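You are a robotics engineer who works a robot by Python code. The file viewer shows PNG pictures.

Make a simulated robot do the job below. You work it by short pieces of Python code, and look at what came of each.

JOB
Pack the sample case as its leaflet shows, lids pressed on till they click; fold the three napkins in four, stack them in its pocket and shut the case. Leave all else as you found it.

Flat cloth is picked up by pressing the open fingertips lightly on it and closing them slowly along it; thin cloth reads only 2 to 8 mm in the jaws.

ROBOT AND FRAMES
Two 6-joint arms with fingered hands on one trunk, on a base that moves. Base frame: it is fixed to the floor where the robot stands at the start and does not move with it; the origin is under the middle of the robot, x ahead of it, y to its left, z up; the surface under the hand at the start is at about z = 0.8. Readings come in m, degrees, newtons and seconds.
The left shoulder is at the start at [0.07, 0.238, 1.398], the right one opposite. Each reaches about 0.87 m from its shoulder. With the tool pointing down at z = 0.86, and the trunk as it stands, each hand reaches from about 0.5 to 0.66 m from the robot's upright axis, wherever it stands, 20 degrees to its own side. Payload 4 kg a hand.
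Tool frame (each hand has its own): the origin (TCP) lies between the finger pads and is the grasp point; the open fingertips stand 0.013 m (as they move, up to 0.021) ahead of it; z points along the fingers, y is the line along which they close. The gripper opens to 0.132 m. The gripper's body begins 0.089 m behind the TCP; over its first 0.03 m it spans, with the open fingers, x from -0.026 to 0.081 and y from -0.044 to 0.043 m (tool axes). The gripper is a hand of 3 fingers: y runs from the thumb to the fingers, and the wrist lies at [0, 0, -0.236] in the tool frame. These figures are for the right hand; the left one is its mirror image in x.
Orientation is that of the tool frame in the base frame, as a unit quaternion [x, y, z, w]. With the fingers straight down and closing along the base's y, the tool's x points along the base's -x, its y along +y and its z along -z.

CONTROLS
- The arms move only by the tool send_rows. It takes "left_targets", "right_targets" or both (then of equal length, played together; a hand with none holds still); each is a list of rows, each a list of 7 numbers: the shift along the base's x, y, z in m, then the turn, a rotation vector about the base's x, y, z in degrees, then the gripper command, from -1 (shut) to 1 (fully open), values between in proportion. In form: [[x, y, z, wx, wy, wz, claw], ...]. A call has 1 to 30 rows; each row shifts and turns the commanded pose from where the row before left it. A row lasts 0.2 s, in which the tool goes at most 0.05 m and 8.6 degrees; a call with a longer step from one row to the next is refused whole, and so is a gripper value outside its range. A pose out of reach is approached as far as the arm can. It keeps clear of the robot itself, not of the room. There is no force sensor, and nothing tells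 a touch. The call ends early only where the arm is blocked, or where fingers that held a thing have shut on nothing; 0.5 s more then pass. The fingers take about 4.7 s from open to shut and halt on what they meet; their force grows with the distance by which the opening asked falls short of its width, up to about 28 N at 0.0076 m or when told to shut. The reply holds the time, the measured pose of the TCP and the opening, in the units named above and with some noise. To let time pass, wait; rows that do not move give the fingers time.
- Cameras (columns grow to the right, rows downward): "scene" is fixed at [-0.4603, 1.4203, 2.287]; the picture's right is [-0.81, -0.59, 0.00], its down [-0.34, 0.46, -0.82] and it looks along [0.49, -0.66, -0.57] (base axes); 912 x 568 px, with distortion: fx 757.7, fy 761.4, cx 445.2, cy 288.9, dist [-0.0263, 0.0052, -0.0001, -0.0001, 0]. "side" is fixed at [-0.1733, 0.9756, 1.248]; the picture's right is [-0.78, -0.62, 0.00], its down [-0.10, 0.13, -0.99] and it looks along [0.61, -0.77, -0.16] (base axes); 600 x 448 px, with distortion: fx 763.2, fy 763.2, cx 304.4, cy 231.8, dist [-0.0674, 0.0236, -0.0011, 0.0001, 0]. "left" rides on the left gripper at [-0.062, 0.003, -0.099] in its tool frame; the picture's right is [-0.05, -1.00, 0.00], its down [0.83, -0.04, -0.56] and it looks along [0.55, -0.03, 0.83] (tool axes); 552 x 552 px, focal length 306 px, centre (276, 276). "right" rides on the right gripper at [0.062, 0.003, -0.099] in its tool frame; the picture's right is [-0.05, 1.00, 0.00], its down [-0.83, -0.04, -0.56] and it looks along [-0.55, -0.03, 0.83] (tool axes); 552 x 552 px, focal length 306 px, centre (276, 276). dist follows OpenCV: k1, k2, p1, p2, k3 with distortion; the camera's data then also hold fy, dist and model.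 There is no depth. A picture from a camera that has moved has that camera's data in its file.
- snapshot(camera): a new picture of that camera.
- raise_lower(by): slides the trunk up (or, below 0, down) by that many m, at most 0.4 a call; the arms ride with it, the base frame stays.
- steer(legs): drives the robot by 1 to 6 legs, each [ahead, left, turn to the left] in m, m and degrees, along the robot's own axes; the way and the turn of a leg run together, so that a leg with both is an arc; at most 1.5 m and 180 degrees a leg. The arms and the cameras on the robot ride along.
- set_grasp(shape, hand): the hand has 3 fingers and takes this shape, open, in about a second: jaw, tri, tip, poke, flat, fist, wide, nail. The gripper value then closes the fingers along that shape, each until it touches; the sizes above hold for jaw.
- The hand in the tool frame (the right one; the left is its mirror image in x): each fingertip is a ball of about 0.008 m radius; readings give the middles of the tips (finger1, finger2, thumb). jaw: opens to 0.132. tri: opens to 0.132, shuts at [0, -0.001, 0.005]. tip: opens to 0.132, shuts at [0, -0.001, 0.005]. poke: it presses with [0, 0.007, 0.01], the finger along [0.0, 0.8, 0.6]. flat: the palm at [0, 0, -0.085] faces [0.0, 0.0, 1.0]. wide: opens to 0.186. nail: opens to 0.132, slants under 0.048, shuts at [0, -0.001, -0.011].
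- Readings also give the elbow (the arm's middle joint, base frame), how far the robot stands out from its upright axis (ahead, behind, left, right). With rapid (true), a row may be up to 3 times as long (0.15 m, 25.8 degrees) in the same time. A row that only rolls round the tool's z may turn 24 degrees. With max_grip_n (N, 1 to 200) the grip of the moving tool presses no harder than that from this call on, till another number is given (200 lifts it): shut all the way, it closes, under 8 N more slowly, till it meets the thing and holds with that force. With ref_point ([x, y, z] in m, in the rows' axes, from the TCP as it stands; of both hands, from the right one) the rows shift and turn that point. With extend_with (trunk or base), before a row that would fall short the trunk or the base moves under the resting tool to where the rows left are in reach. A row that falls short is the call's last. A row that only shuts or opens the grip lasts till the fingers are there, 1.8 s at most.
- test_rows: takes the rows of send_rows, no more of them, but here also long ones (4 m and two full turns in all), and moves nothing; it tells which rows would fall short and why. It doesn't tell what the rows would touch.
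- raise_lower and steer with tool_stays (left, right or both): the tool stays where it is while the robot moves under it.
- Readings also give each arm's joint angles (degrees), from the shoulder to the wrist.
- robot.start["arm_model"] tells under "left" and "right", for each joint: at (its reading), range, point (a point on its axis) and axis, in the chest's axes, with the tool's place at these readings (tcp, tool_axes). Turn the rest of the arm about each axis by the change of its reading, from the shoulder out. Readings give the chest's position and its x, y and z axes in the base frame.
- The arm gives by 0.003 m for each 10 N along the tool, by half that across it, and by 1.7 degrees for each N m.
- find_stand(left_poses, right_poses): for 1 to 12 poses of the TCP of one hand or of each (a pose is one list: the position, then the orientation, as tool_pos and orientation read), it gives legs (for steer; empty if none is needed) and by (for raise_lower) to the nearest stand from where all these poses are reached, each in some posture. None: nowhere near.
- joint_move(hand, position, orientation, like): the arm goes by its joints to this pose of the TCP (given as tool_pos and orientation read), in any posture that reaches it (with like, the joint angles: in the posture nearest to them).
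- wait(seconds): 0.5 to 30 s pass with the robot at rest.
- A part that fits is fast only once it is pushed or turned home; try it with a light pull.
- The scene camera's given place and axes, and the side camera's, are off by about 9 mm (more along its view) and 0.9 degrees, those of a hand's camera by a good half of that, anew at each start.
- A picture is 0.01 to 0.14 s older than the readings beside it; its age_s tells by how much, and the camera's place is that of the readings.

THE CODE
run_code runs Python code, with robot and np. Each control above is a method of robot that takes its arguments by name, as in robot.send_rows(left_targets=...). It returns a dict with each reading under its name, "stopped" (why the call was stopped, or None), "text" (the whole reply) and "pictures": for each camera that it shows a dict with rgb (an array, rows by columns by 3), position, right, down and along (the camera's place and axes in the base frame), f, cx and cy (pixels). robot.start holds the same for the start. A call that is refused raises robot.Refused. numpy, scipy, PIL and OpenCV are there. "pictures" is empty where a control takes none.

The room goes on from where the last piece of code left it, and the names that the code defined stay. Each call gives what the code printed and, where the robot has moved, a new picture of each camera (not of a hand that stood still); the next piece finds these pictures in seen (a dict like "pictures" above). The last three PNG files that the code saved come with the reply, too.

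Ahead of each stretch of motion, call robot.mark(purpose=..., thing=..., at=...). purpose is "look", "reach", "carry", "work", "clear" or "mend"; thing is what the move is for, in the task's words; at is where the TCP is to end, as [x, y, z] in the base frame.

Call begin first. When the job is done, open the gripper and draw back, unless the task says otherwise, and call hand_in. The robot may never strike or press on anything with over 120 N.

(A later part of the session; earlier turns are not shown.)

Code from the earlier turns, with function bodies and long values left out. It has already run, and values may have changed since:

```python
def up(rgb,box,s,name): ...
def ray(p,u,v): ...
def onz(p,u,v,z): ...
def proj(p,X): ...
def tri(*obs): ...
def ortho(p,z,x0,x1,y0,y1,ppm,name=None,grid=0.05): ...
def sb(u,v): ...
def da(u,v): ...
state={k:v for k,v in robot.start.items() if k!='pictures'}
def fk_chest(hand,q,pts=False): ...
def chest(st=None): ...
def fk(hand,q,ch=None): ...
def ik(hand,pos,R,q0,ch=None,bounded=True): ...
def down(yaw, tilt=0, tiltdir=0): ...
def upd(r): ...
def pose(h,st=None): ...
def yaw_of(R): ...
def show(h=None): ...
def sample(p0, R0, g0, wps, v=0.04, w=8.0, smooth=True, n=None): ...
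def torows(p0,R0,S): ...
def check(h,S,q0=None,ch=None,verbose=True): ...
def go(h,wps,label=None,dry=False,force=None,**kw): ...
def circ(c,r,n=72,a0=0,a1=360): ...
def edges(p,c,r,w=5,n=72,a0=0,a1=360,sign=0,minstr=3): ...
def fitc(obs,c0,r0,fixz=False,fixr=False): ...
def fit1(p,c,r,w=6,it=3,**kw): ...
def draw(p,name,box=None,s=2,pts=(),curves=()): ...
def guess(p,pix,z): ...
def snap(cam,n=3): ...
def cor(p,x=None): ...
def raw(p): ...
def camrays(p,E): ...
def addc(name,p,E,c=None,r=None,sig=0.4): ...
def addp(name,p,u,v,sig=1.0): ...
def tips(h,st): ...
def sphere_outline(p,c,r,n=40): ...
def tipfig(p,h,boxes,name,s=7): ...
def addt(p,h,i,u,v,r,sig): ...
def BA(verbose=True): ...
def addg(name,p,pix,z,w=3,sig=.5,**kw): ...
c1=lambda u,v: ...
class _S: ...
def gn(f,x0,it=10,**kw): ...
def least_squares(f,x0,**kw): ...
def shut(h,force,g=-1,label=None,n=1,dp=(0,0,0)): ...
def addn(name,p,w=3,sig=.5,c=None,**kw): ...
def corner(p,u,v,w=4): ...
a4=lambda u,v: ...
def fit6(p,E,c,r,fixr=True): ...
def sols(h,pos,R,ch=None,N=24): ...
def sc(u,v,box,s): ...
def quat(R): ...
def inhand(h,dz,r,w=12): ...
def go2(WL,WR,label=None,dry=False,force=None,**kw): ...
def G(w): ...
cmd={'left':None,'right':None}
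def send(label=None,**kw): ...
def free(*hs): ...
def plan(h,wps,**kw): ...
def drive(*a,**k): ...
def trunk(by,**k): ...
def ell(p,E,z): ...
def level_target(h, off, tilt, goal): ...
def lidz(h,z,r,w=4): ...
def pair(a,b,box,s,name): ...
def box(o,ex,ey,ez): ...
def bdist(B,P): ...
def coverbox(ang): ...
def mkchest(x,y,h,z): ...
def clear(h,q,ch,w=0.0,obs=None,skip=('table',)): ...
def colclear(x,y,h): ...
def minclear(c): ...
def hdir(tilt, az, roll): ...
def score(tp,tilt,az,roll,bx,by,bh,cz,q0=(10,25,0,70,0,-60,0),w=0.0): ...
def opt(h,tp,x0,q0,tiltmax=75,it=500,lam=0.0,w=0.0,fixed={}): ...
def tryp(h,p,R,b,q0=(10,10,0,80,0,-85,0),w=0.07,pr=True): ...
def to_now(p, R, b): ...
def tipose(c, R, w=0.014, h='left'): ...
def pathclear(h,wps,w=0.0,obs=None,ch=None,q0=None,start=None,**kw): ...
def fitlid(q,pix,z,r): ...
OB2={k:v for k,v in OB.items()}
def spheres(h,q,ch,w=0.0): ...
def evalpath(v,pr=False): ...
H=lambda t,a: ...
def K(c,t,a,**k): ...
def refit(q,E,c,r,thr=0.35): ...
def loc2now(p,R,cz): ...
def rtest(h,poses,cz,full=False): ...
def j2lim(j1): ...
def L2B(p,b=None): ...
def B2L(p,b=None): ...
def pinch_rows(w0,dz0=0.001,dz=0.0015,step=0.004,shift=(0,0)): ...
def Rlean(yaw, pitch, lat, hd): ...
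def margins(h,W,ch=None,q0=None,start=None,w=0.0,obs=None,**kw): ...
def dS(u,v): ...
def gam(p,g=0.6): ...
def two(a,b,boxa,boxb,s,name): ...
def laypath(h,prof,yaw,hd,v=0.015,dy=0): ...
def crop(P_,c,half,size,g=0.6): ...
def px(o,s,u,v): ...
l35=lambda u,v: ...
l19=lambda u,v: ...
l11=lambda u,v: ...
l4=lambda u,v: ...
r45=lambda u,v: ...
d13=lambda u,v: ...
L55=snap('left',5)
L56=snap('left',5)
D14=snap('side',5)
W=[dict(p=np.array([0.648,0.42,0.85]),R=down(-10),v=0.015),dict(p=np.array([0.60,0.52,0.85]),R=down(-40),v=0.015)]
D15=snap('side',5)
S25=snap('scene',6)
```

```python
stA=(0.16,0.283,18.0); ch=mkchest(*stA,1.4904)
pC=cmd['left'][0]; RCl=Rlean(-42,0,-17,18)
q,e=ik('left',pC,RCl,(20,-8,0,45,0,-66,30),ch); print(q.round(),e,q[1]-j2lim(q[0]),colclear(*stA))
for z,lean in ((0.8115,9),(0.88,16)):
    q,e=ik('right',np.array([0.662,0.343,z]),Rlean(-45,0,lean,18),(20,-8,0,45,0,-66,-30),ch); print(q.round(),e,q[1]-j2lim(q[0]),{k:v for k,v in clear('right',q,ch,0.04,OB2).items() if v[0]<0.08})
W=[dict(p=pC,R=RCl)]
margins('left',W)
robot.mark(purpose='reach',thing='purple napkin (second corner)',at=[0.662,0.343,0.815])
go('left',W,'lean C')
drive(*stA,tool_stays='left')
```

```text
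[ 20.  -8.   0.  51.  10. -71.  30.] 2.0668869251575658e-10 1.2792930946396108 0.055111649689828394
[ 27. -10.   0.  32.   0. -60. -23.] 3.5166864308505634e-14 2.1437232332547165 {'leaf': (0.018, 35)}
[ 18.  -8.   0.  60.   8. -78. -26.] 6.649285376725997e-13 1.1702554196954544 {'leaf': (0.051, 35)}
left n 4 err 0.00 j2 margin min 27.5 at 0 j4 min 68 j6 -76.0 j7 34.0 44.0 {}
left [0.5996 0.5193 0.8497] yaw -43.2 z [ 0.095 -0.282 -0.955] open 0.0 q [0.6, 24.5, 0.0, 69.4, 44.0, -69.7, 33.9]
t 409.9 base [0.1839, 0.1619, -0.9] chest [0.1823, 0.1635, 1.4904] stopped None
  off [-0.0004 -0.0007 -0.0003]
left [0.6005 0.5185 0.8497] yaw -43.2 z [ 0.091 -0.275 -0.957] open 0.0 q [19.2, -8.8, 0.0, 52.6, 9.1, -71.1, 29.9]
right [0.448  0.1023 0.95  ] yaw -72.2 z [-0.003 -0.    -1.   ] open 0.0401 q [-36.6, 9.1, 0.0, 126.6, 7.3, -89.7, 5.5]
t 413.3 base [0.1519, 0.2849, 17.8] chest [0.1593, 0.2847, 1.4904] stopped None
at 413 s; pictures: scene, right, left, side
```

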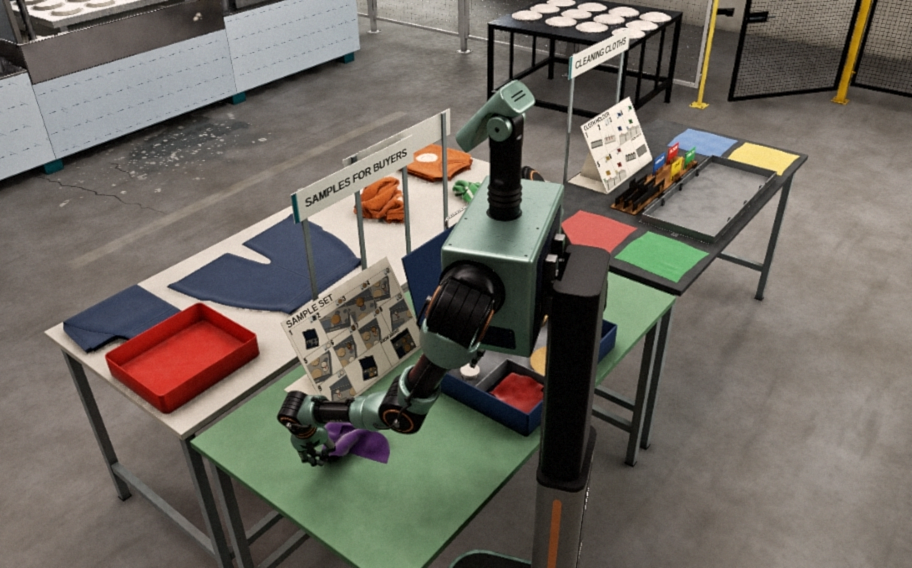

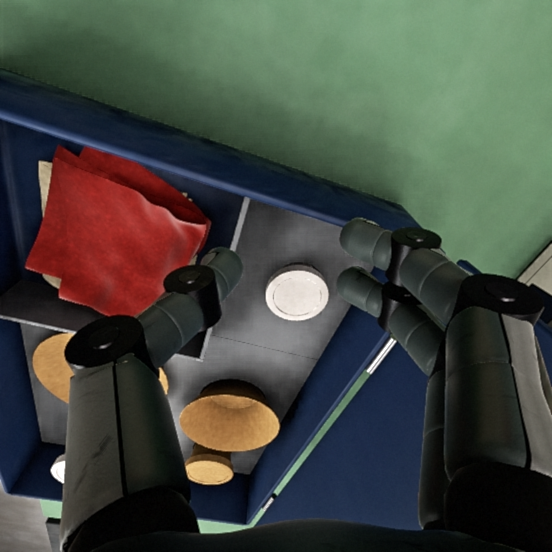

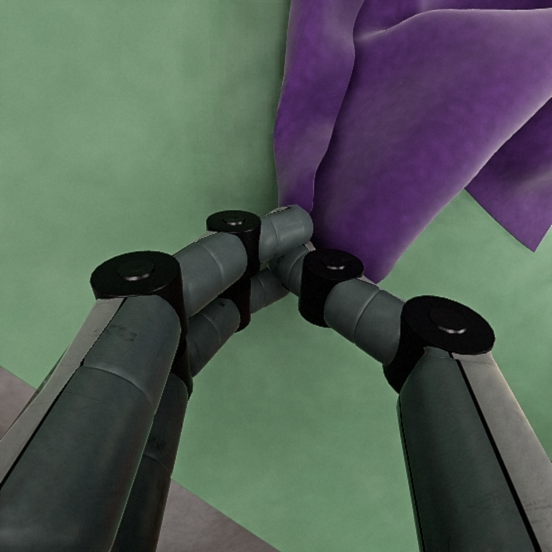

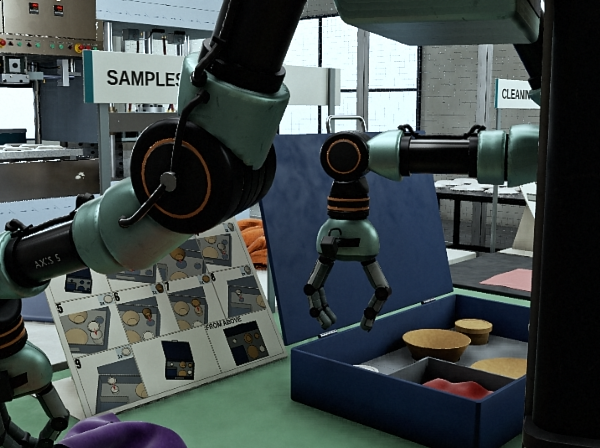

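```python
W=[dict(p=np.array([0.50,0.21,0.94]),R=Rlean(-60,0,12,18),v=0.035),dict(p=np.array([0.645,0.315,0.895]),R=Rlean(-45,0,12,18),g=G(0.036),v=0.03)]
margins('right',W,w=0.04)
S,rows=plan('right',W); t=robot.test_rows(right_targets=rows)['text']; print(t[:200])
if t.startswith('every'):
    go('right',W,'over A')
    R52=snap('right',6); draw(gam(R52),'a.png',(0,0,552,400),2)
    ortho(gam(cor(R52)),0.803,0.56,0.76,0.26,0.48,4000,'b.png',0.02);
```

```text
right n 11 err 0.00 j2 margin min 0.8 at 10 j4 min 72 j6 -94.0 j7 -26.0 2.0 {}
every row is in reach
right fingertips at the last pose, as now bent (base frame): [[0.656, 0.344, 0.895], [0.673, 0.328, 0.891], [0.624, 0.296, 0.889]]
right [0.6451 0.3158 0.8955] yaw -45.6 z [-0.064  0.199 -0.978] open 0.036 q [11.2, -8.9, 0.0, 73.4, 3.4, -84.3, -25.7]
t 416.0 base [0.1519, 0.2848, 17.8] chest [0.1598, 0.2861, 1.4904] stopped None
  off [0.0001 0.0008 0.0005]
at 416 s; pictures: scene, right, side, a.png, b.png
```

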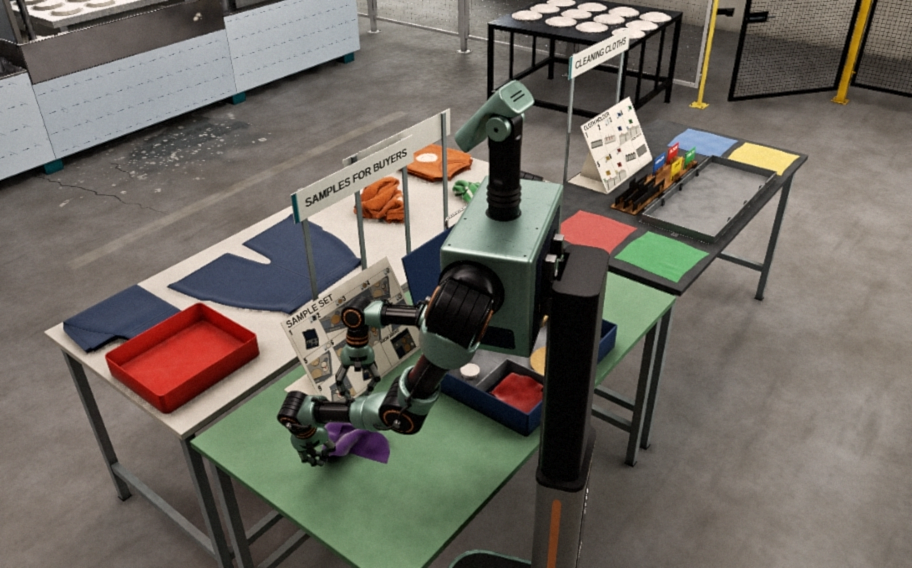

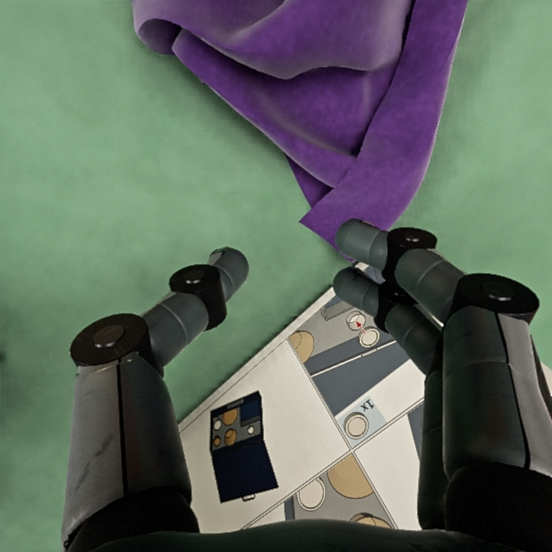

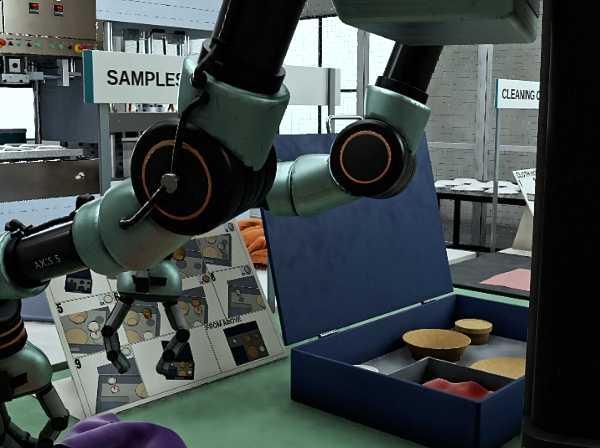

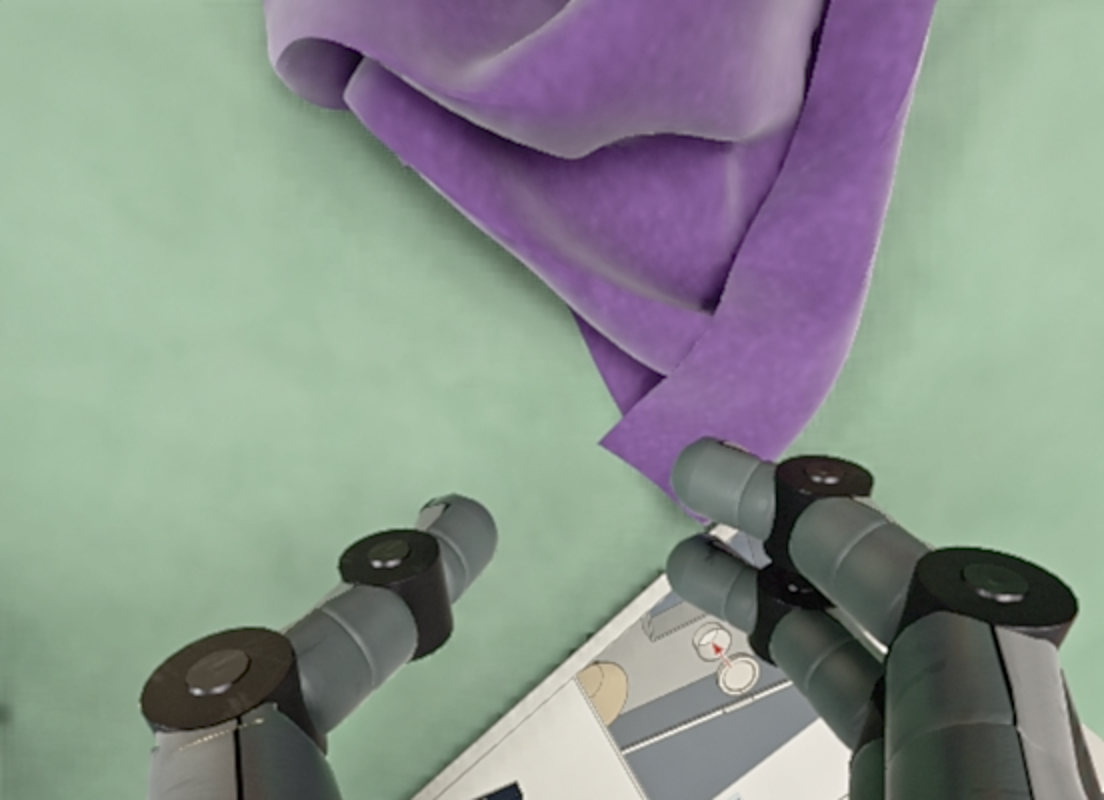

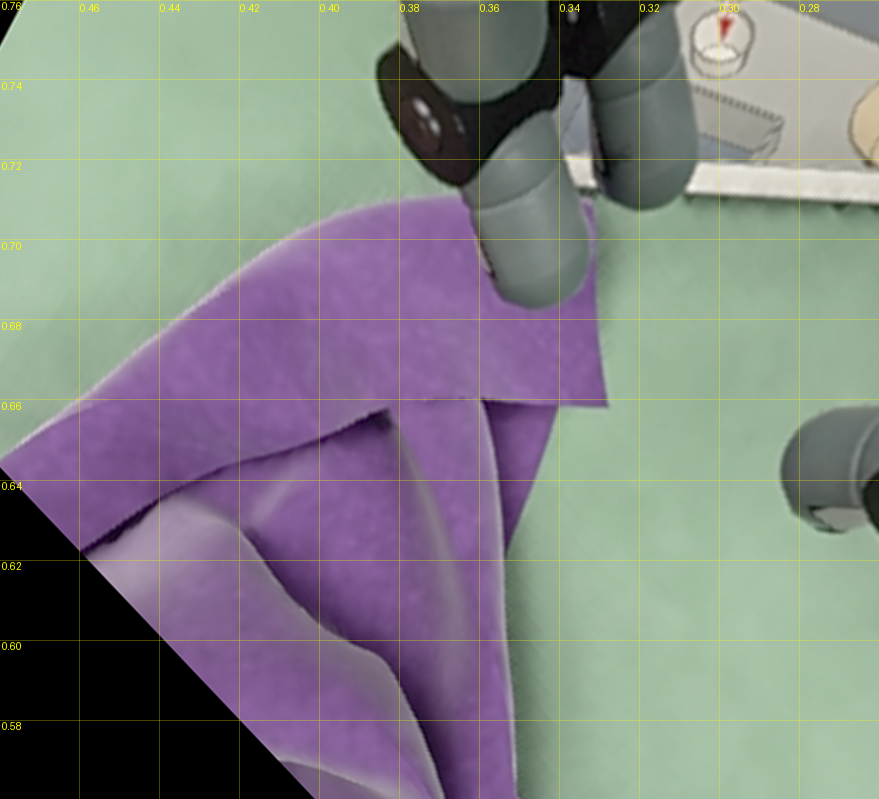

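```python
hd=state['robot x, y, heading'][2]
print(B2L(pose('left')[0]))
W=[dict(p=L2B((0.47,0.085,0.95)),R=Rlean(hd-70,0,-27,hd),v=0.02),dict(p=L2B((0.45,0.07,1.08)),R=Rlean(hd-82,5,-42,hd),v=0.02),dict(p=L2B((0.44,0.06,1.19)),R=Rlean(hd-90,12,-55,hd),v=0.02)]
qs=margins('left',W); print(qs[::3].round())
S,rows=plan('left',W); t=robot.test_rows(left_targets=rows)['text']; print(t[:300])
```

```text
[0.4981 0.0858 0.8498]
left n 19 err 0.00 j2 margin min 1.0 at 0 j4 min 56 j6 -102.0 j7 18.0 29.0 {}
[[  18.   -9.    0.   56.   10.  -73.   29.]
 [  11.   -8.    0.   74.   16.  -85.   24.]
 [   8.   -6.    0.   87.   23.  -93.   20.]
 [   5.   -4.    0.   98.   32.  -99.   18.]
 [   4.   -2.    0.  107.   42. -102.   18.]
 [   4.    2.    0.  114.   52. -102.   18.]
 [   5.    5.    0.  118.   61. -100.   19.]]
every row is in reach
left fingertips at the last pose, as now bent (base frame): [[0.55, 0.467, 1.197], [0.555, 0.48, 1.177], [0.549, 0.474, 1.188]]
at 416 s; pictures: scene, side
```

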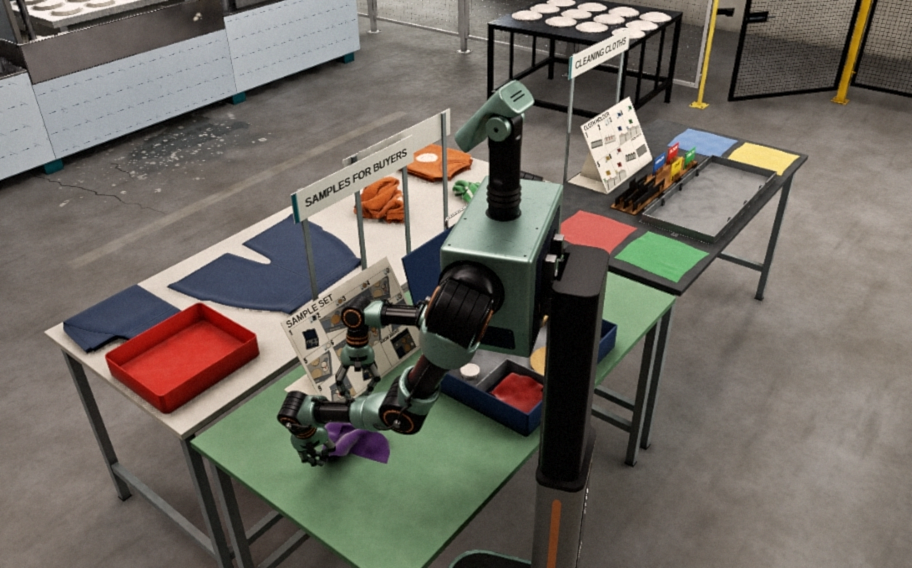

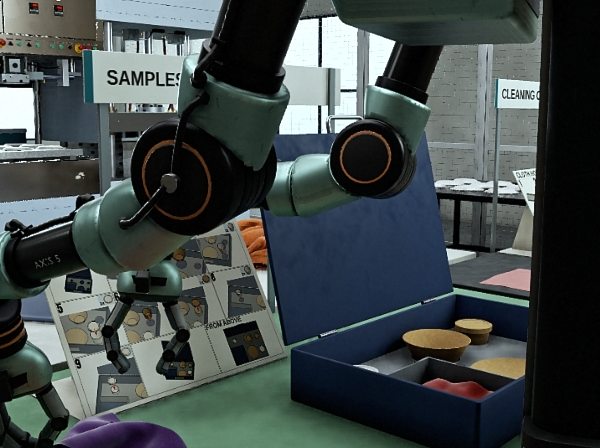

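```python
ps={c:snap(c) for c in ['scene','side','left','right']}
draw(gam(cor(ps['scene'])),'a.png',(200,80,680,480),2)
two(gam(ps['left']),gam(ps['right']),(0,0,552,552),(0,0,552,552),1.2,'b.png')
draw(gam(cor(ps['side'])),'c.png',None,1.6)
```

```text
at 416 s; pictures: a.png, b.png, c.png
```

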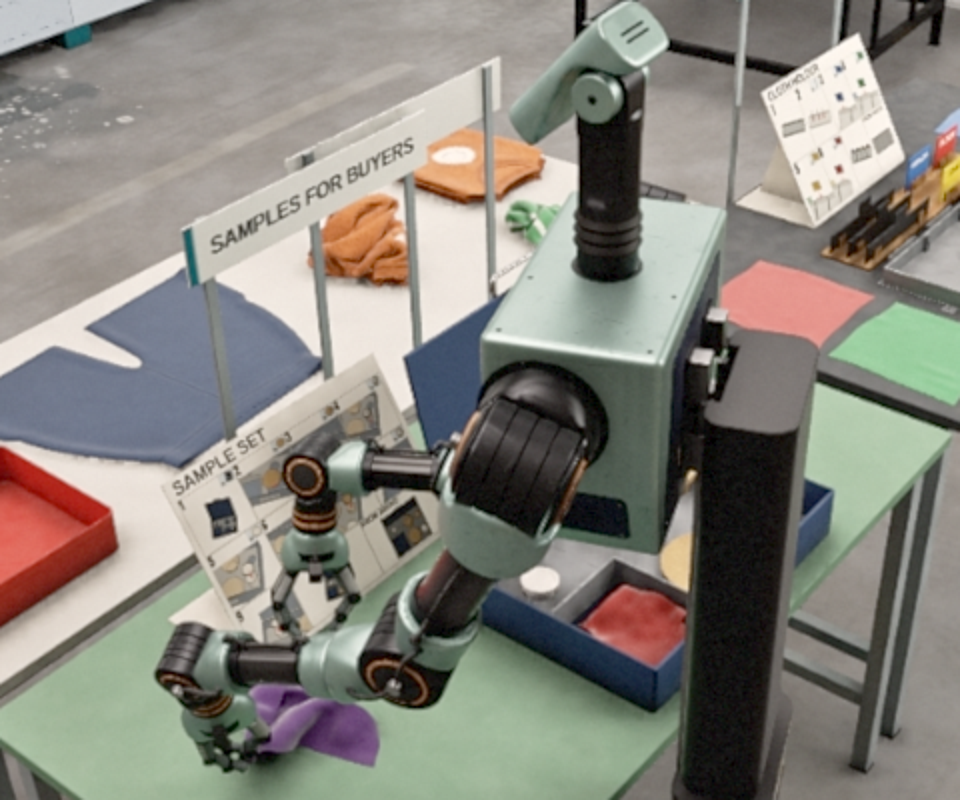

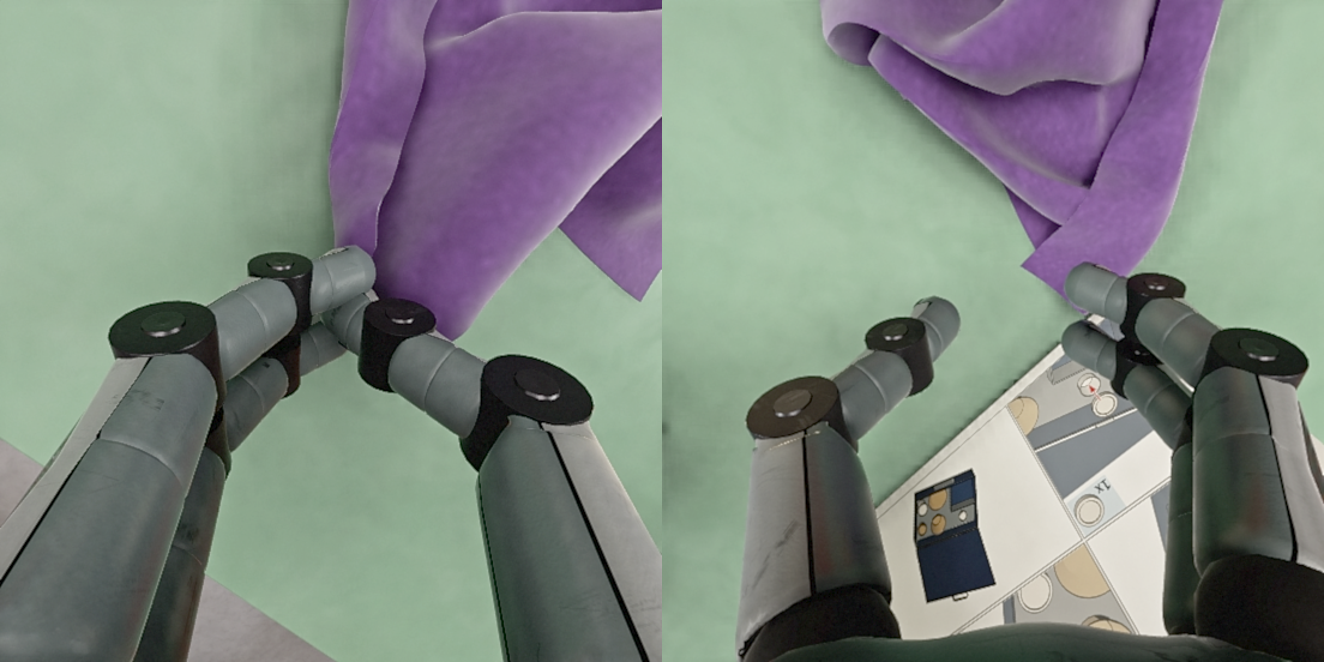

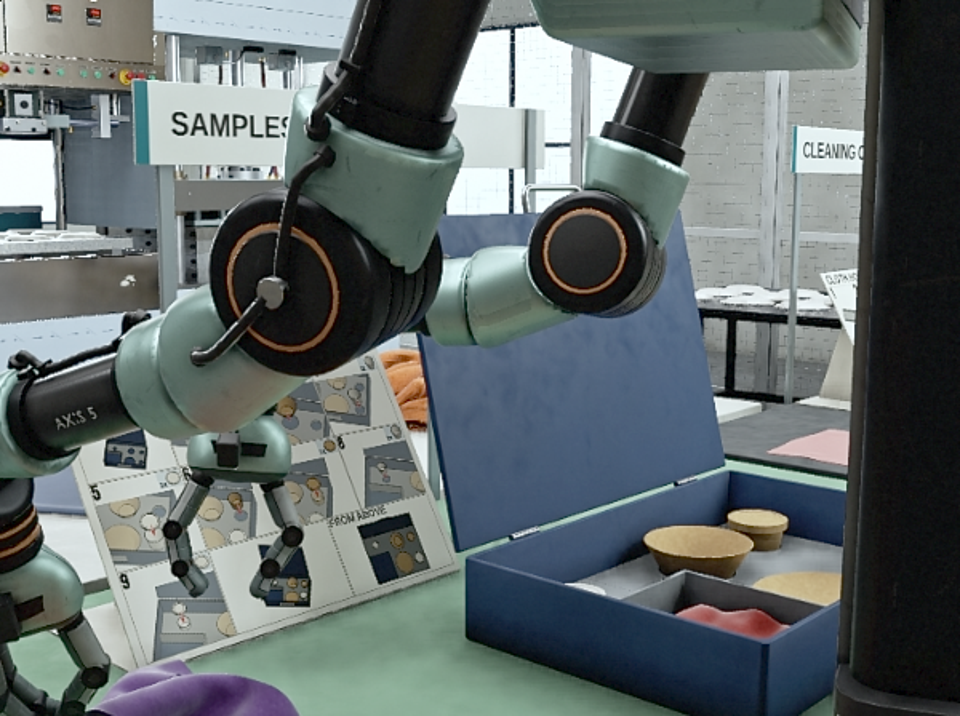

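```python
robot.mark(purpose='work',thing='purple napkin: lift it by a corner so that it falls open',at=[0.5525,0.4764,1.19])
r=go('left',W)
print(state['left_fingertips'])
ps={c:snap(c) for c in ['scene','side','left','right']}
draw(gam(cor(ps['scene'])),'a.png',(200,80,680,480),2)
two(gam(ps['left']),gam(ps['right']),(0,0,552,552),(0,0,552,552),1.2,'b.png')
draw(gam(cor(ps['side'])),'c.png',None,1.6)
```

```text
left [0.5531 0.4776 1.1903] yaw -72.1 z [ 0.365 -0.744 -0.56 ] open 0.0 q [4.7, 5.1, 0.0, 118.9, 61.6, -100.0, 19.2]
t 420.3 base [0.1519, 0.2848, 17.8] chest [0.1597, 0.2866, 1.4904] stopped None
  off [0.0006 0.0012 0.0003]
[[-0.0126, -0.0037, 0.0028], [0.0114, -0.0005, 0.0058], [0.0005, -0.0045, 0.0035]]
at 422 s; pictures: scene, left, side, a.png, b.png, c.png
```

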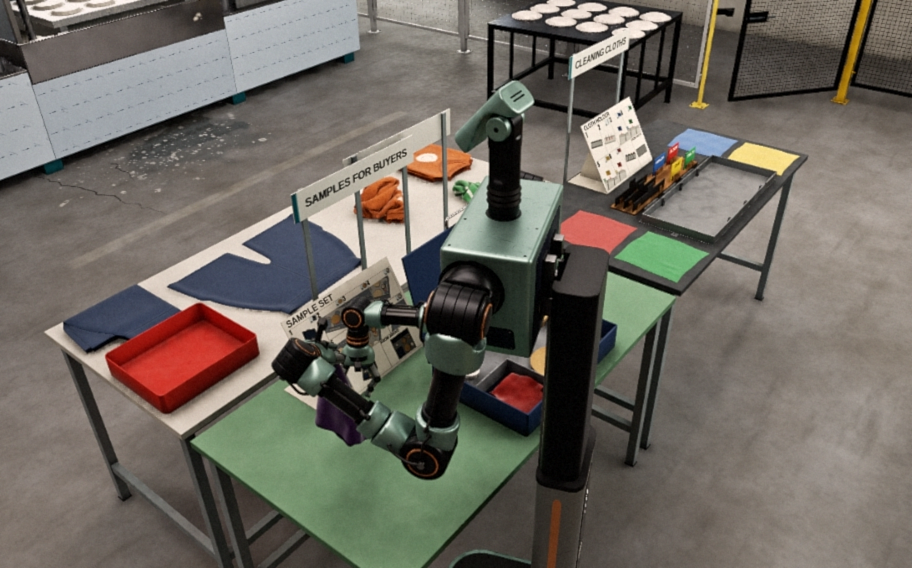

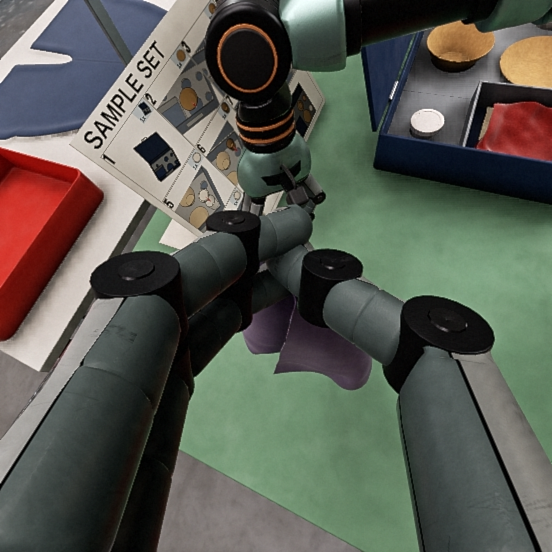

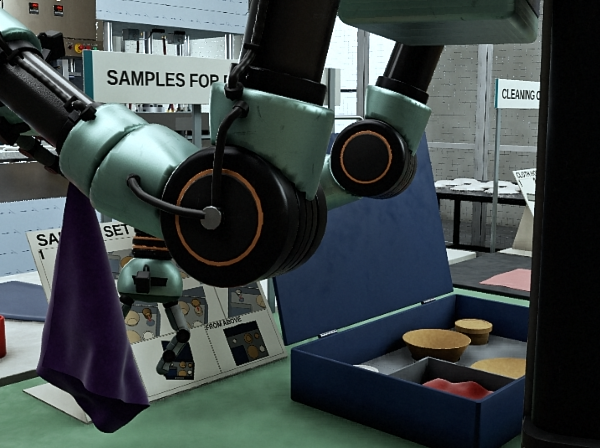

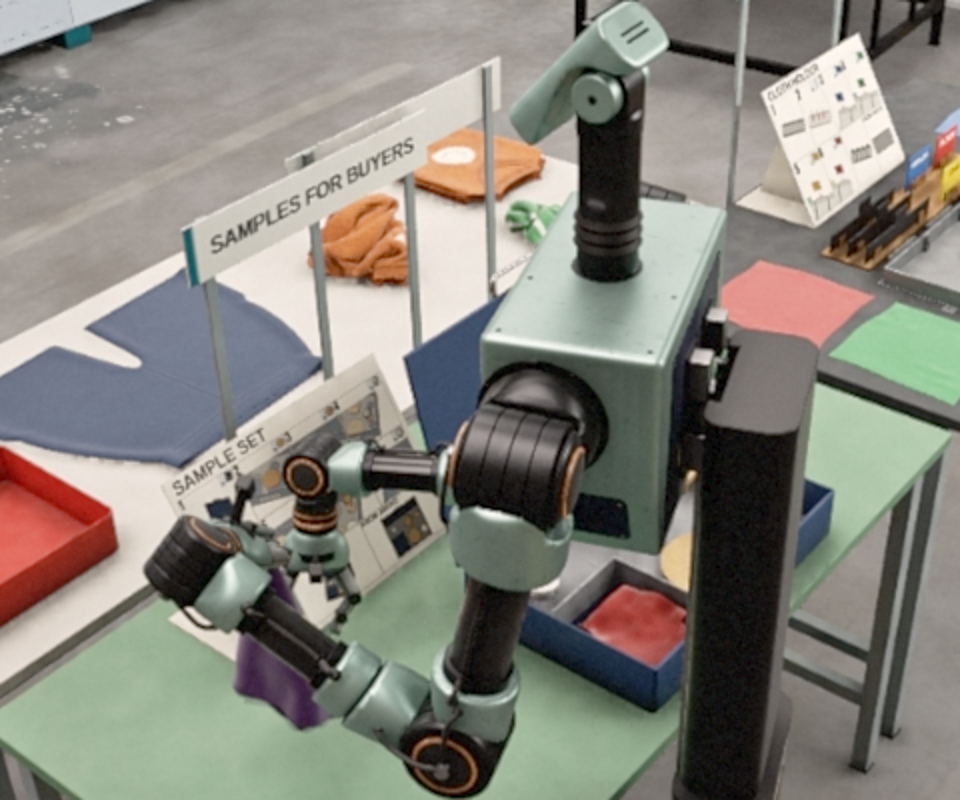

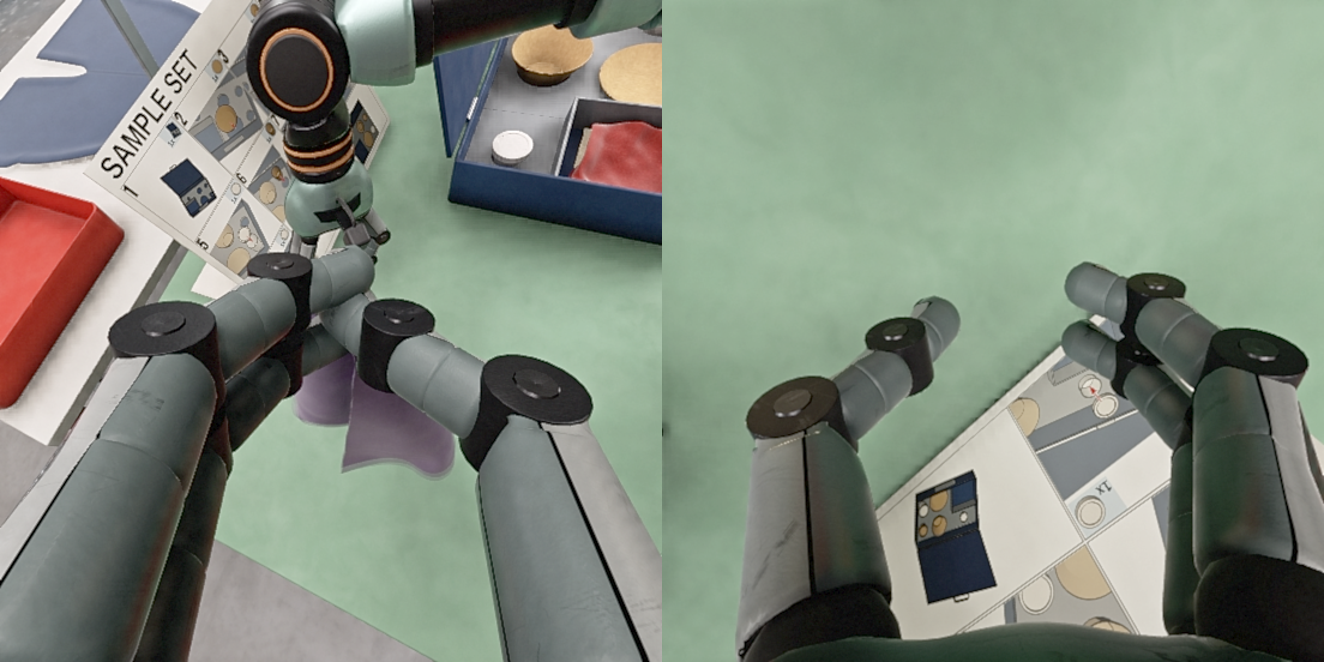

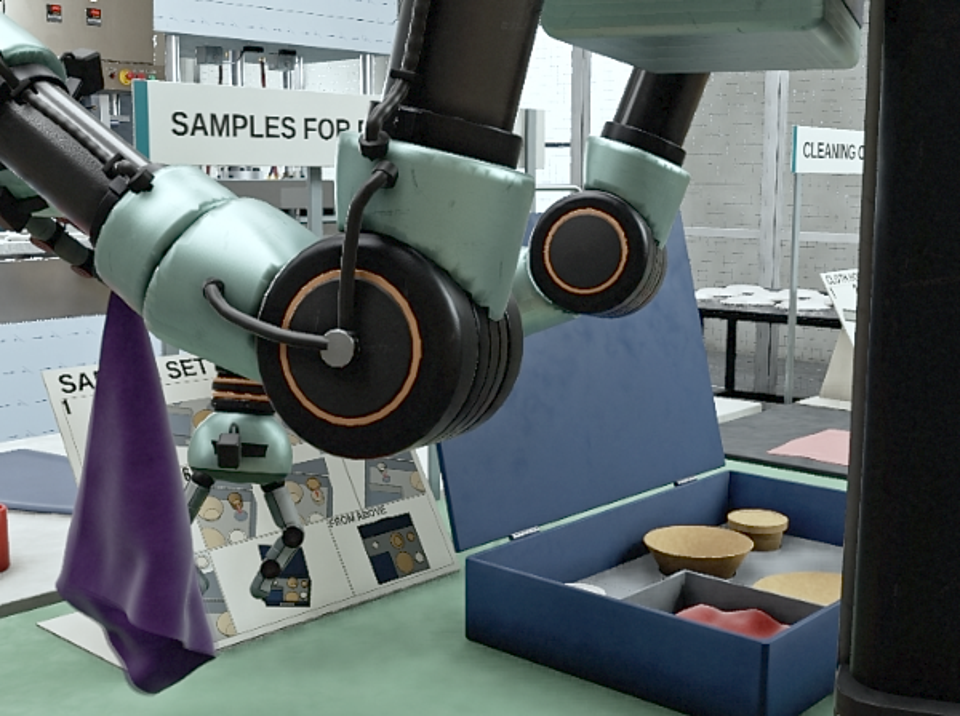

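```python
ps={c:snap(c,6) for c in ['scene','side','left']}
draw(gam(cor(ps['side']),0.45),'a.png',(0,160,200,448),4)
draw(gam(cor(ps['left']),0.6),'b.png',(200,250,420,420),5)
draw(gam(cor(ps['scene']),0.5),'c.png',(290,340,410,460),8)
```

```text
at 424 s; pictures: a.png, b.png, c.png
```

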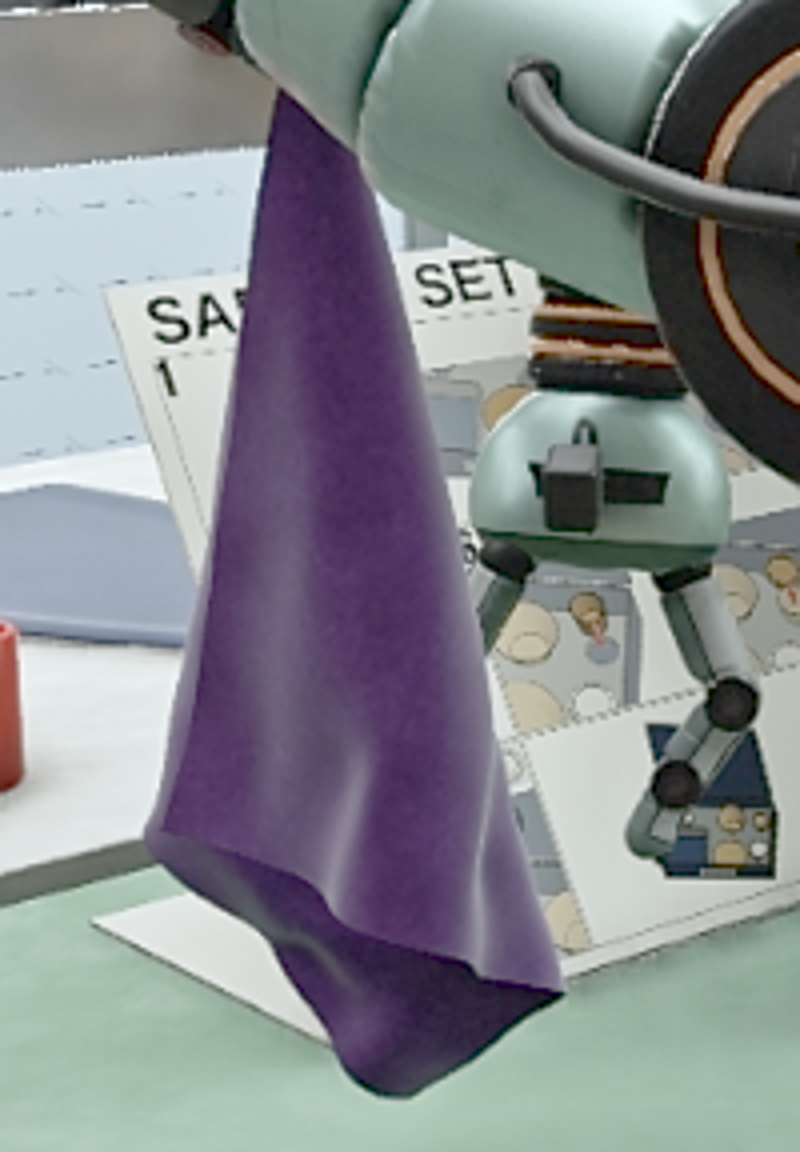

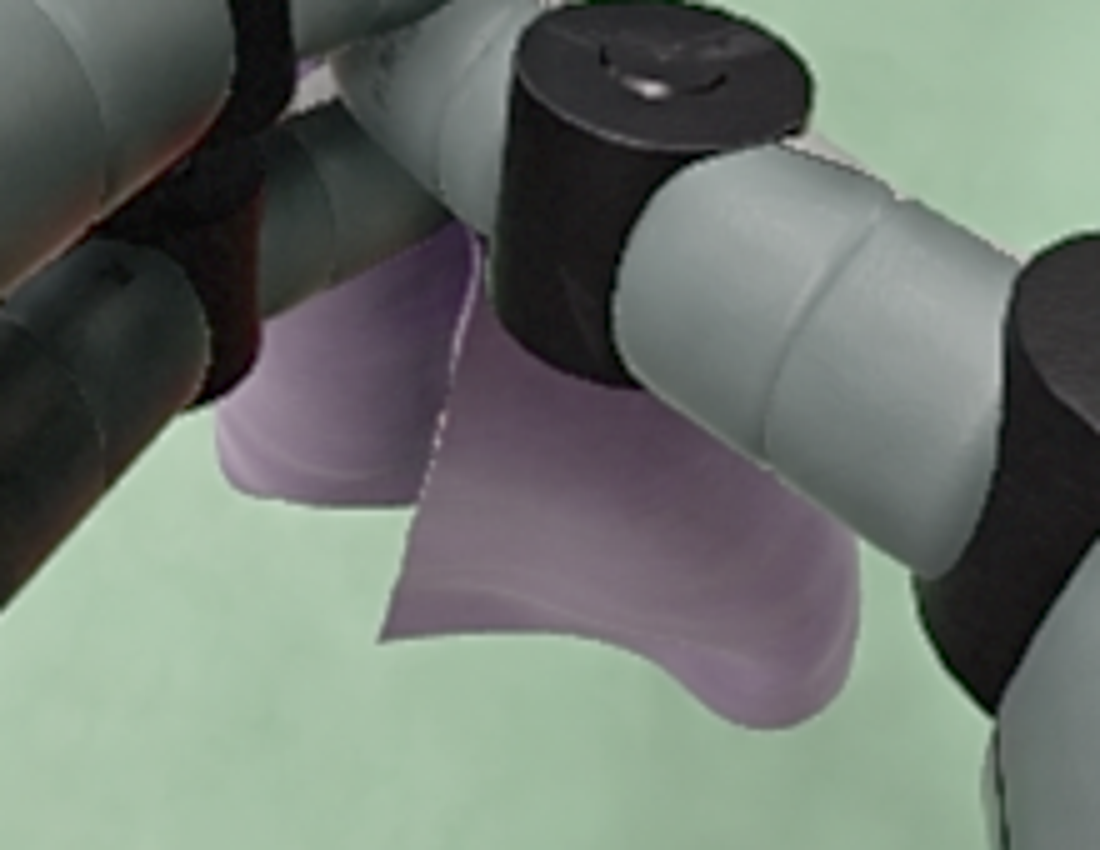

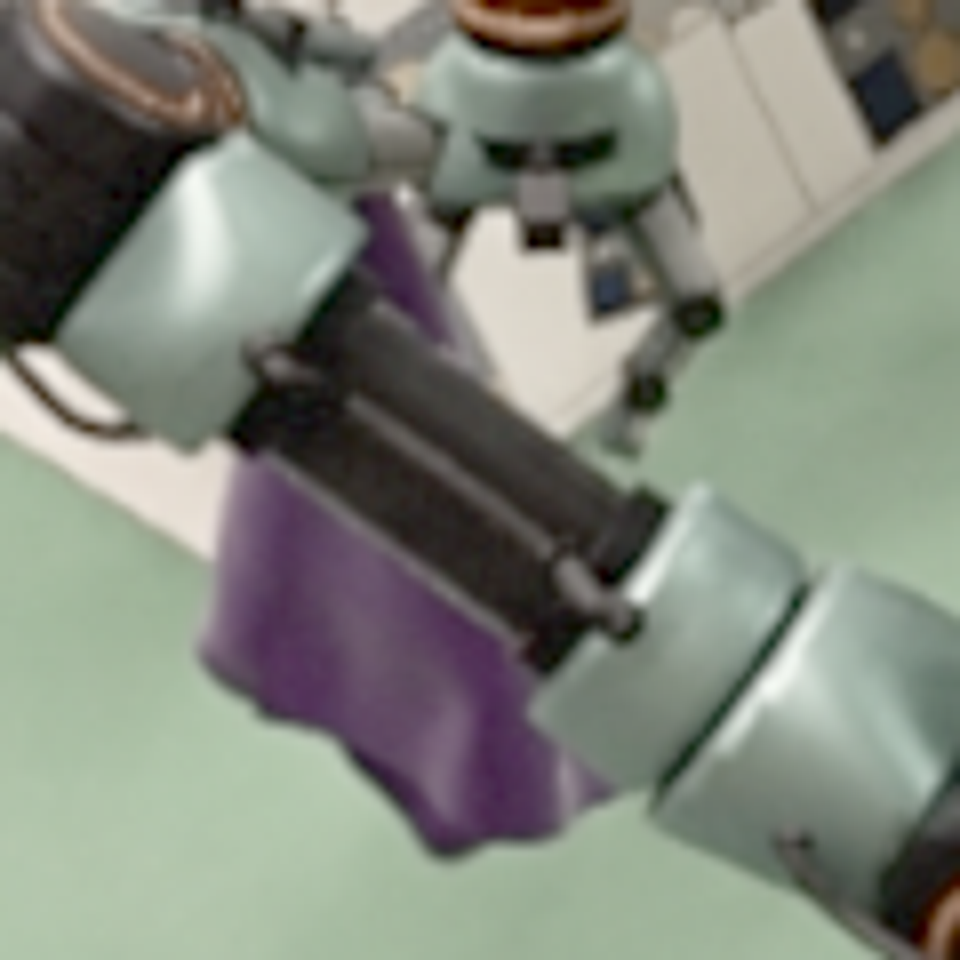

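```python
S_,L_,C_=cor(ps['side']),cor(ps['left']),cor(ps['scene'])
print('B',tri((S_,165/4,160+830/4),(L_,200+380/5,250+641/5)))
print('B3',tri((S_,165/4,160+830/4),(L_,200+380/5,250+641/5),(C_,290+203/8,340+655/8)))
print('fold',tri((S_,565/4,160+993/4),(C_,290+640/8,340+790/8)))
print('lobe',tri((S_,480/4,160+975/4),(C_,290+445/8,340+855/8),(L_,200+780/5,250+725/5)))
print(proj(S_,np.array([[0.553,0.4776,z] for z in (1.19,1.0,0.9,0.85,0.8)])))
print(state['right_joint angles'],state['left_joint angles'],state['left_elbow'])
```

```text
B (array([0.5802, 0.5153, 0.957 ]), [array([0., 0.]), array([-0.,  0.])])
B3 (array([0.5873, 0.5148, 0.9633]), [array([-3.4, -6.7]), array([-7.3, -3.2]), array([4.2, 4.4])])
fold (array([0.4995, 0.4368, 0.9052]), [array([ 1. , -0.3]), array([-0.4,  0.2])])
lobe (array([0.4975, 0.4976, 0.9299]), [array([-21. ,  -0.5]), array([7.5, 0.2]), array([ 1.6, -5.6])])
[[ 73.6613 162.2725]
 [ 81.2761 328.5015]
 [ 85.5689 410.9951]
 [ 87.7614 450.8874]
 [ 89.973  489.8692]]
[11.1, -8.9, 0.0, 73.5, 3.3, -84.3, -25.7] [4.7, 5.1, 0.0, 118.9, 61.6, -100.0, 19.2] [0.195, 0.577, 1.175]
at 424 s; pictures: none, as the robot has not moved
```

```python
b0=np.array(state['robot x, y, heading']); b1=np.array([-0.02,0.36,-3.1]); cz=state['chest position'][2]
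print('loc R',B2L(pose('right')[0]),'loc L',B2L(pose('left')[0]))
for t in np.linspace(0,1,6):
    b=b0+(b1-b0)*t; ch=mkchest(b[0]+0.008,b[1],b[2],cz)
    for h in('left','right'):
        c=clear(h,np.array(state[h+'_joint angles']),ch,0.036 if h=='right' else 0,OB2)
        print(round(t,1),h,{k:v for k,v in c.items() if v[0]<0.08},end=' | ')
    print(round(colclear(*b),3))
print(L2B(B2L(pose('left')[0]),b1),L2B(B2L(pose('right')[0]),b1))
print(list(OB2))
# candidate grasp postures for right hand at that stand
for tilt in (55,70,85):
  for az in (90,70,50):
    for pl in([0.44,0.01,0.965],[0.44,-0.08,0.98]):
        a=np.radians(az+b1[2]); t=np.radians(tilt); z=np.array([np.cos(a)*np.sin(t),np.sin(a)*np.sin(t),-np.cos(t)]); y=np.array([np.sin(a),-np.cos(a),0]); R=np.stack([np.cross(y,z),y,z],1)
        ch=mkchest(b1[0]+0.008,b1[1],b1[2],cz); q,e=ik('right',L2B(pl,b1),R,state['right_joint angles'],ch)
        c=clear('right',q,ch,0.05,OB2)
        print(tilt,az,pl,q.round(),round(e,2),'j2m',round(q[1]-j2lim(q[0]),1),'camz',R[2,0].round(2),{k:v for k,v in c.items() if v[0]<0.06})
```

```text
loc R [ 0.4786 -0.1208  0.895 ] loc L [0.4409 0.0609 1.1903]
0.0 left {} | 0.0 right {'leaf': (0.075, 35)} | 0.054
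0.2 left {} | 0.2 right {} | 0.049
0.4 left {} | 0.4 right {'cover': (0.075, 18)} | 0.048
0.6 left {} | 0.6 right {'cover': (0.077, 18)} | 0.051
0.8 left {} | 0.8 right {} | 0.059
1.0 left {} | 1.0 right {'case': (0.078, 39)} | 0.071
Traceback (most recent call last):
  File "code187", line 9, in <module>
    print(L2B(B2L(pose('left')[0]),b1),L2B(B2L(pose('right')[0]),b1))
          ~~~^^^^^^^^^^^^^^^^^^^^^^^^^
  File "code112", line 2, in L2B
    x,y,h=b or state['robot x, y, heading']; return Rot.from_euler('z',h,degrees=True).as_matrix()@np.array(p,float)+[x,y,0]
          ^^^^^^^^^^^^^^^^^^^^^^^^^^^^^^^^^
ValueError: The truth value of an array with more than one element is ambiguous. Use a.any() or a.all()
at 424 s; pictures: none, as the robot has not moved
```

```python
b1=(-0.02,0.36,-3.1)
print(L2B(B2L(pose('left')[0]),b1),L2B(B2L(pose('right')[0]),b1))
for tilt in (40,55,70,85):
  for az in (110,90,70,50):
    for pl in([0.46,0.02,0.965],[0.44,-0.08,0.98]):
        R=hdir(tilt,az+b1[2],180)
        if R[2,0]<0: R=hdir(tilt,az+b1[2],0)
        ch=mkchest(b1[0]+0.008,b1[1],b1[2],cz); q,e=ik('right',L2B(pl,b1),R,state['right_joint angles'],ch)
        c=clear('right',q,ch,0.05,OB2)
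        print(tilt,az,pl,q.round(),round(e,2),'j2m',round(q[1]-j2lim(q[0]),1),'camz',R[2,0].round(2),{k:v for k,v in c.items() if v[0]<0.06})
```

```text
[0.4236 0.397  1.1903] [0.4514 0.2135 0.895 ]
40 110 [0.46, 0.02, 0.965] [ 19. -14.   0.  65.  26. -95. -15.] 0.0 j2m -4.1 camz 0.64 {}
40 110 [0.44, -0.08, 0.98] [  13.   -2.    0.   78.   36. -103.  -15.] 0.0 j2m 7.6 camz 0.64 {}
40 90 [0.46, 0.02, 0.965] [  8. -15.   0.  79.  25. -86.   1.] 0.0 j2m -5.4 camz 0.64 {}
40 90 [0.44, -0.08, 0.98] [  3.  -1.   0.  90.  39. -93.   2.] 0.0 j2m 8.6 camz 0.64 {}
40 70 [0.46, 0.02, 0.965] [ -2. -19.   0.  90.  20. -75.  14.] 0.0 j2m -9.5 camz 0.64 {}
40 70 [0.44, -0.08, 0.98] [ -6.  -3.   0. 100.  35. -81.  18.] 0.0 j2m 6.6 camz 0.64 {}
40 50 [0.46, 0.02, 0.965] [-10. -23.   0.  95.  14. -63.  27.] 1.07 j2m -13.6 camz 0.64 {}
40 50 [0.44, -0.08, 0.98] [-14.  -9.   0. 107.  24. -69.  32.] 0.0 j2m 0.2 camz 0.64 {}
55 110 [0.46, 0.02, 0.965] [ 24.  -8.   0.  50.  45. -93. -21.] 0.0 j2m 3.0 camz 0.82 {}
55 110 [0.44, -0.08, 0.98] [  17.    3.    0.   63.   54. -102.  -20.] 0.0 j2m 12.6 camz 0.82 {}
55 90 [0.46, 0.02, 0.965] [  9.  -8.   0.  71.  48. -82.  -6.] 0.0 j2m 1.4 camz 0.82 {}
55 90 [0.44, -0.08, 0.98] [  4.   5.   0.  80.  60. -88.  -5.] 0.0 j2m 14.7 camz 0.82 {}
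55 70 [0.46, 0.02, 0.965] [ -4. -11.   0.  85.  44. -68.   5.] 0.0 j2m -2.1 camz 0.82 {}
55 70 [0.44, -0.08, 0.98] [ -8.   4.   0.  93.  59. -71.   8.] 0.0 j2m 13.6 camz 0.82 {}
55 50 [0.46, 0.02, 0.965] [-14. -19.   0.  93.  35. -52.  14.] 0.0 j2m -9.7 camz 0.82 {}
55 50 [0.44, -0.08, 0.98] [-18.  -2.   0. 102.  49. -55.  20.] 0.0 j2m 7.4 camz 0.82 {}
70 110 [0.46, 0.02, 0.965] [ 41.  -4.   0.  11.  61. -88. -41.] 0.26 j2m 11.6 camz 0.94 {}
70 110 [0.44, -0.08, 0.98] [  26.    5.    0.   40.   66. -102.  -32.] 0.0 j2m 16.6 camz 0.94 {}
70 90 [0.46, 0.02, 0.965] [ 13.  -4.   0.  56.  68. -81. -19.] 0.0 j2m 5.7 camz 0.94 {}
70 90 [0.44, -0.08, 0.98] [  8.   8.   0.  65.  78. -87. -17.] 0.0 j2m 17.3 camz 0.94 {}
70 70 [0.46, 0.02, 0.965] [ -2.  -6.   0.  74.  69. -64. -11.] 0.0 j2m 3.1 camz 0.94 {}
70 70 [0.44, -0.08, 0.98] [ -7.   7.   0.  81.  82. -67.  -9.] 0.0 j2m 16.8 camz 0.94 {}
70 50 [0.46, 0.02, 0.965] [-14. -13.   0.  83.  68. -45.  -9.] 0.0 j2m -3.7 camz 0.94 {}
70 50 [0.44, -0.08, 0.98] [-18.   2.   0.  92.  80. -47.  -4.] 0.0 j2m 11.4 camz 0.94 {}
85 110 [0.46, 0.02, 0.965] [ 37.  -3.   0.  11.  72. -92. -44.] 3.19 j2m 12.0 camz 1.0 {}
85 110 [0.44, -0.08, 0.98] [  37.    6.    0.   11.   73. -103.  -47.] 1.76 j2m 20.6 camz 1.0 {}
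85 90 [0.46, 0.02, 0.965] [ 26.  -2.   0.  22.  85. -85. -41.] 0.0 j2m 9.6 camz 1.0 {'case': (0.051, 18)}
85 90 [0.44, -0.08, 0.98] [ 16.   8.   0.  41.  91. -93. -33.] 0.0 j2m 17.4 camz 1.0 {}
85 70 [0.46, 0.02, 0.965] [  3.  -4.   0.  55.  93. -68. -32.] 0.0 j2m 5.6 camz 1.0 {'case': (0.053, 18)}
85 70 [0.44, -0.08, 0.98] [ -2.   8.   0.  64. 102. -73. -27.] 0.0 j2m 17.0 camz 1.0 {}
85 50 [0.46, 0.02, 0.965] [ -9.  -9.   0.  67. 101. -50. -37.] 0.0 j2m -0.1 camz 1.0 {}
85 50 [0.44, -0.08, 0.98] [-15.   3.   0.  77. 109. -53. -31.] 0.0 j2m 12.4 camz 1.0 {}
at 424 s; pictures: none, as the robot has not moved
```

```python
robot.mark(purpose='carry',thing='purple napkin: bring it over the free part of the table',at=[0.424,0.397,1.19])
drive(*b1)
hd=state['robot x, y, heading'][2]
def RH(tilt,az): 
    R=hdir(tilt,az,180)
    return R if R[2,0]>0 else hdir(tilt,az,0)
W=[dict(p=L2B([0.46,-0.10,0.985]),R=RH(70,85+hd),g=G(0.05),v=0.03)]
margins('right',W,w=0.05); go('right',W,dry=True)
```

```text
left [0.422  0.394  1.1906] yaw -93.1 z [ 0.073 -0.826 -0.559] open 0.0 q [4.6, 4.9, 0.0, 118.9, 61.5, -100.0, 19.2]
right [0.4497 0.2111 0.8958] yaw -66.7 z [ 0.012  0.208 -0.978] open 0.036 q [11.1, -8.9, 0.0, 73.4, 3.3, -84.2, -25.7]
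t 426.2 base [-0.0149, 0.3595, -3.4] chest [-0.014, 0.3581, 1.4904] stopped None
right n 10 err 0.00 j2 margin min 2.3 at 0 j4 min 64 j6 -87.0 j7 -25.0 -15.0 {}
right n 10 maxerr 0.00 qmin [  9.  -7.   0.  64.   8. -87. -25.] qmax [ 12.  10.   0.  73.  81. -84. -15.] end [  9.  10.   0.  64.  81. -84. -15.]
every row is in reach
right fingertips at the last pose, as now bent (base frame): [[0.466, 0.236, 0.994], [0.465, 0.228, 0.972], [0.413, 0.239, 0.983]]
at 427 s; pictures: scene, right, left, side
```

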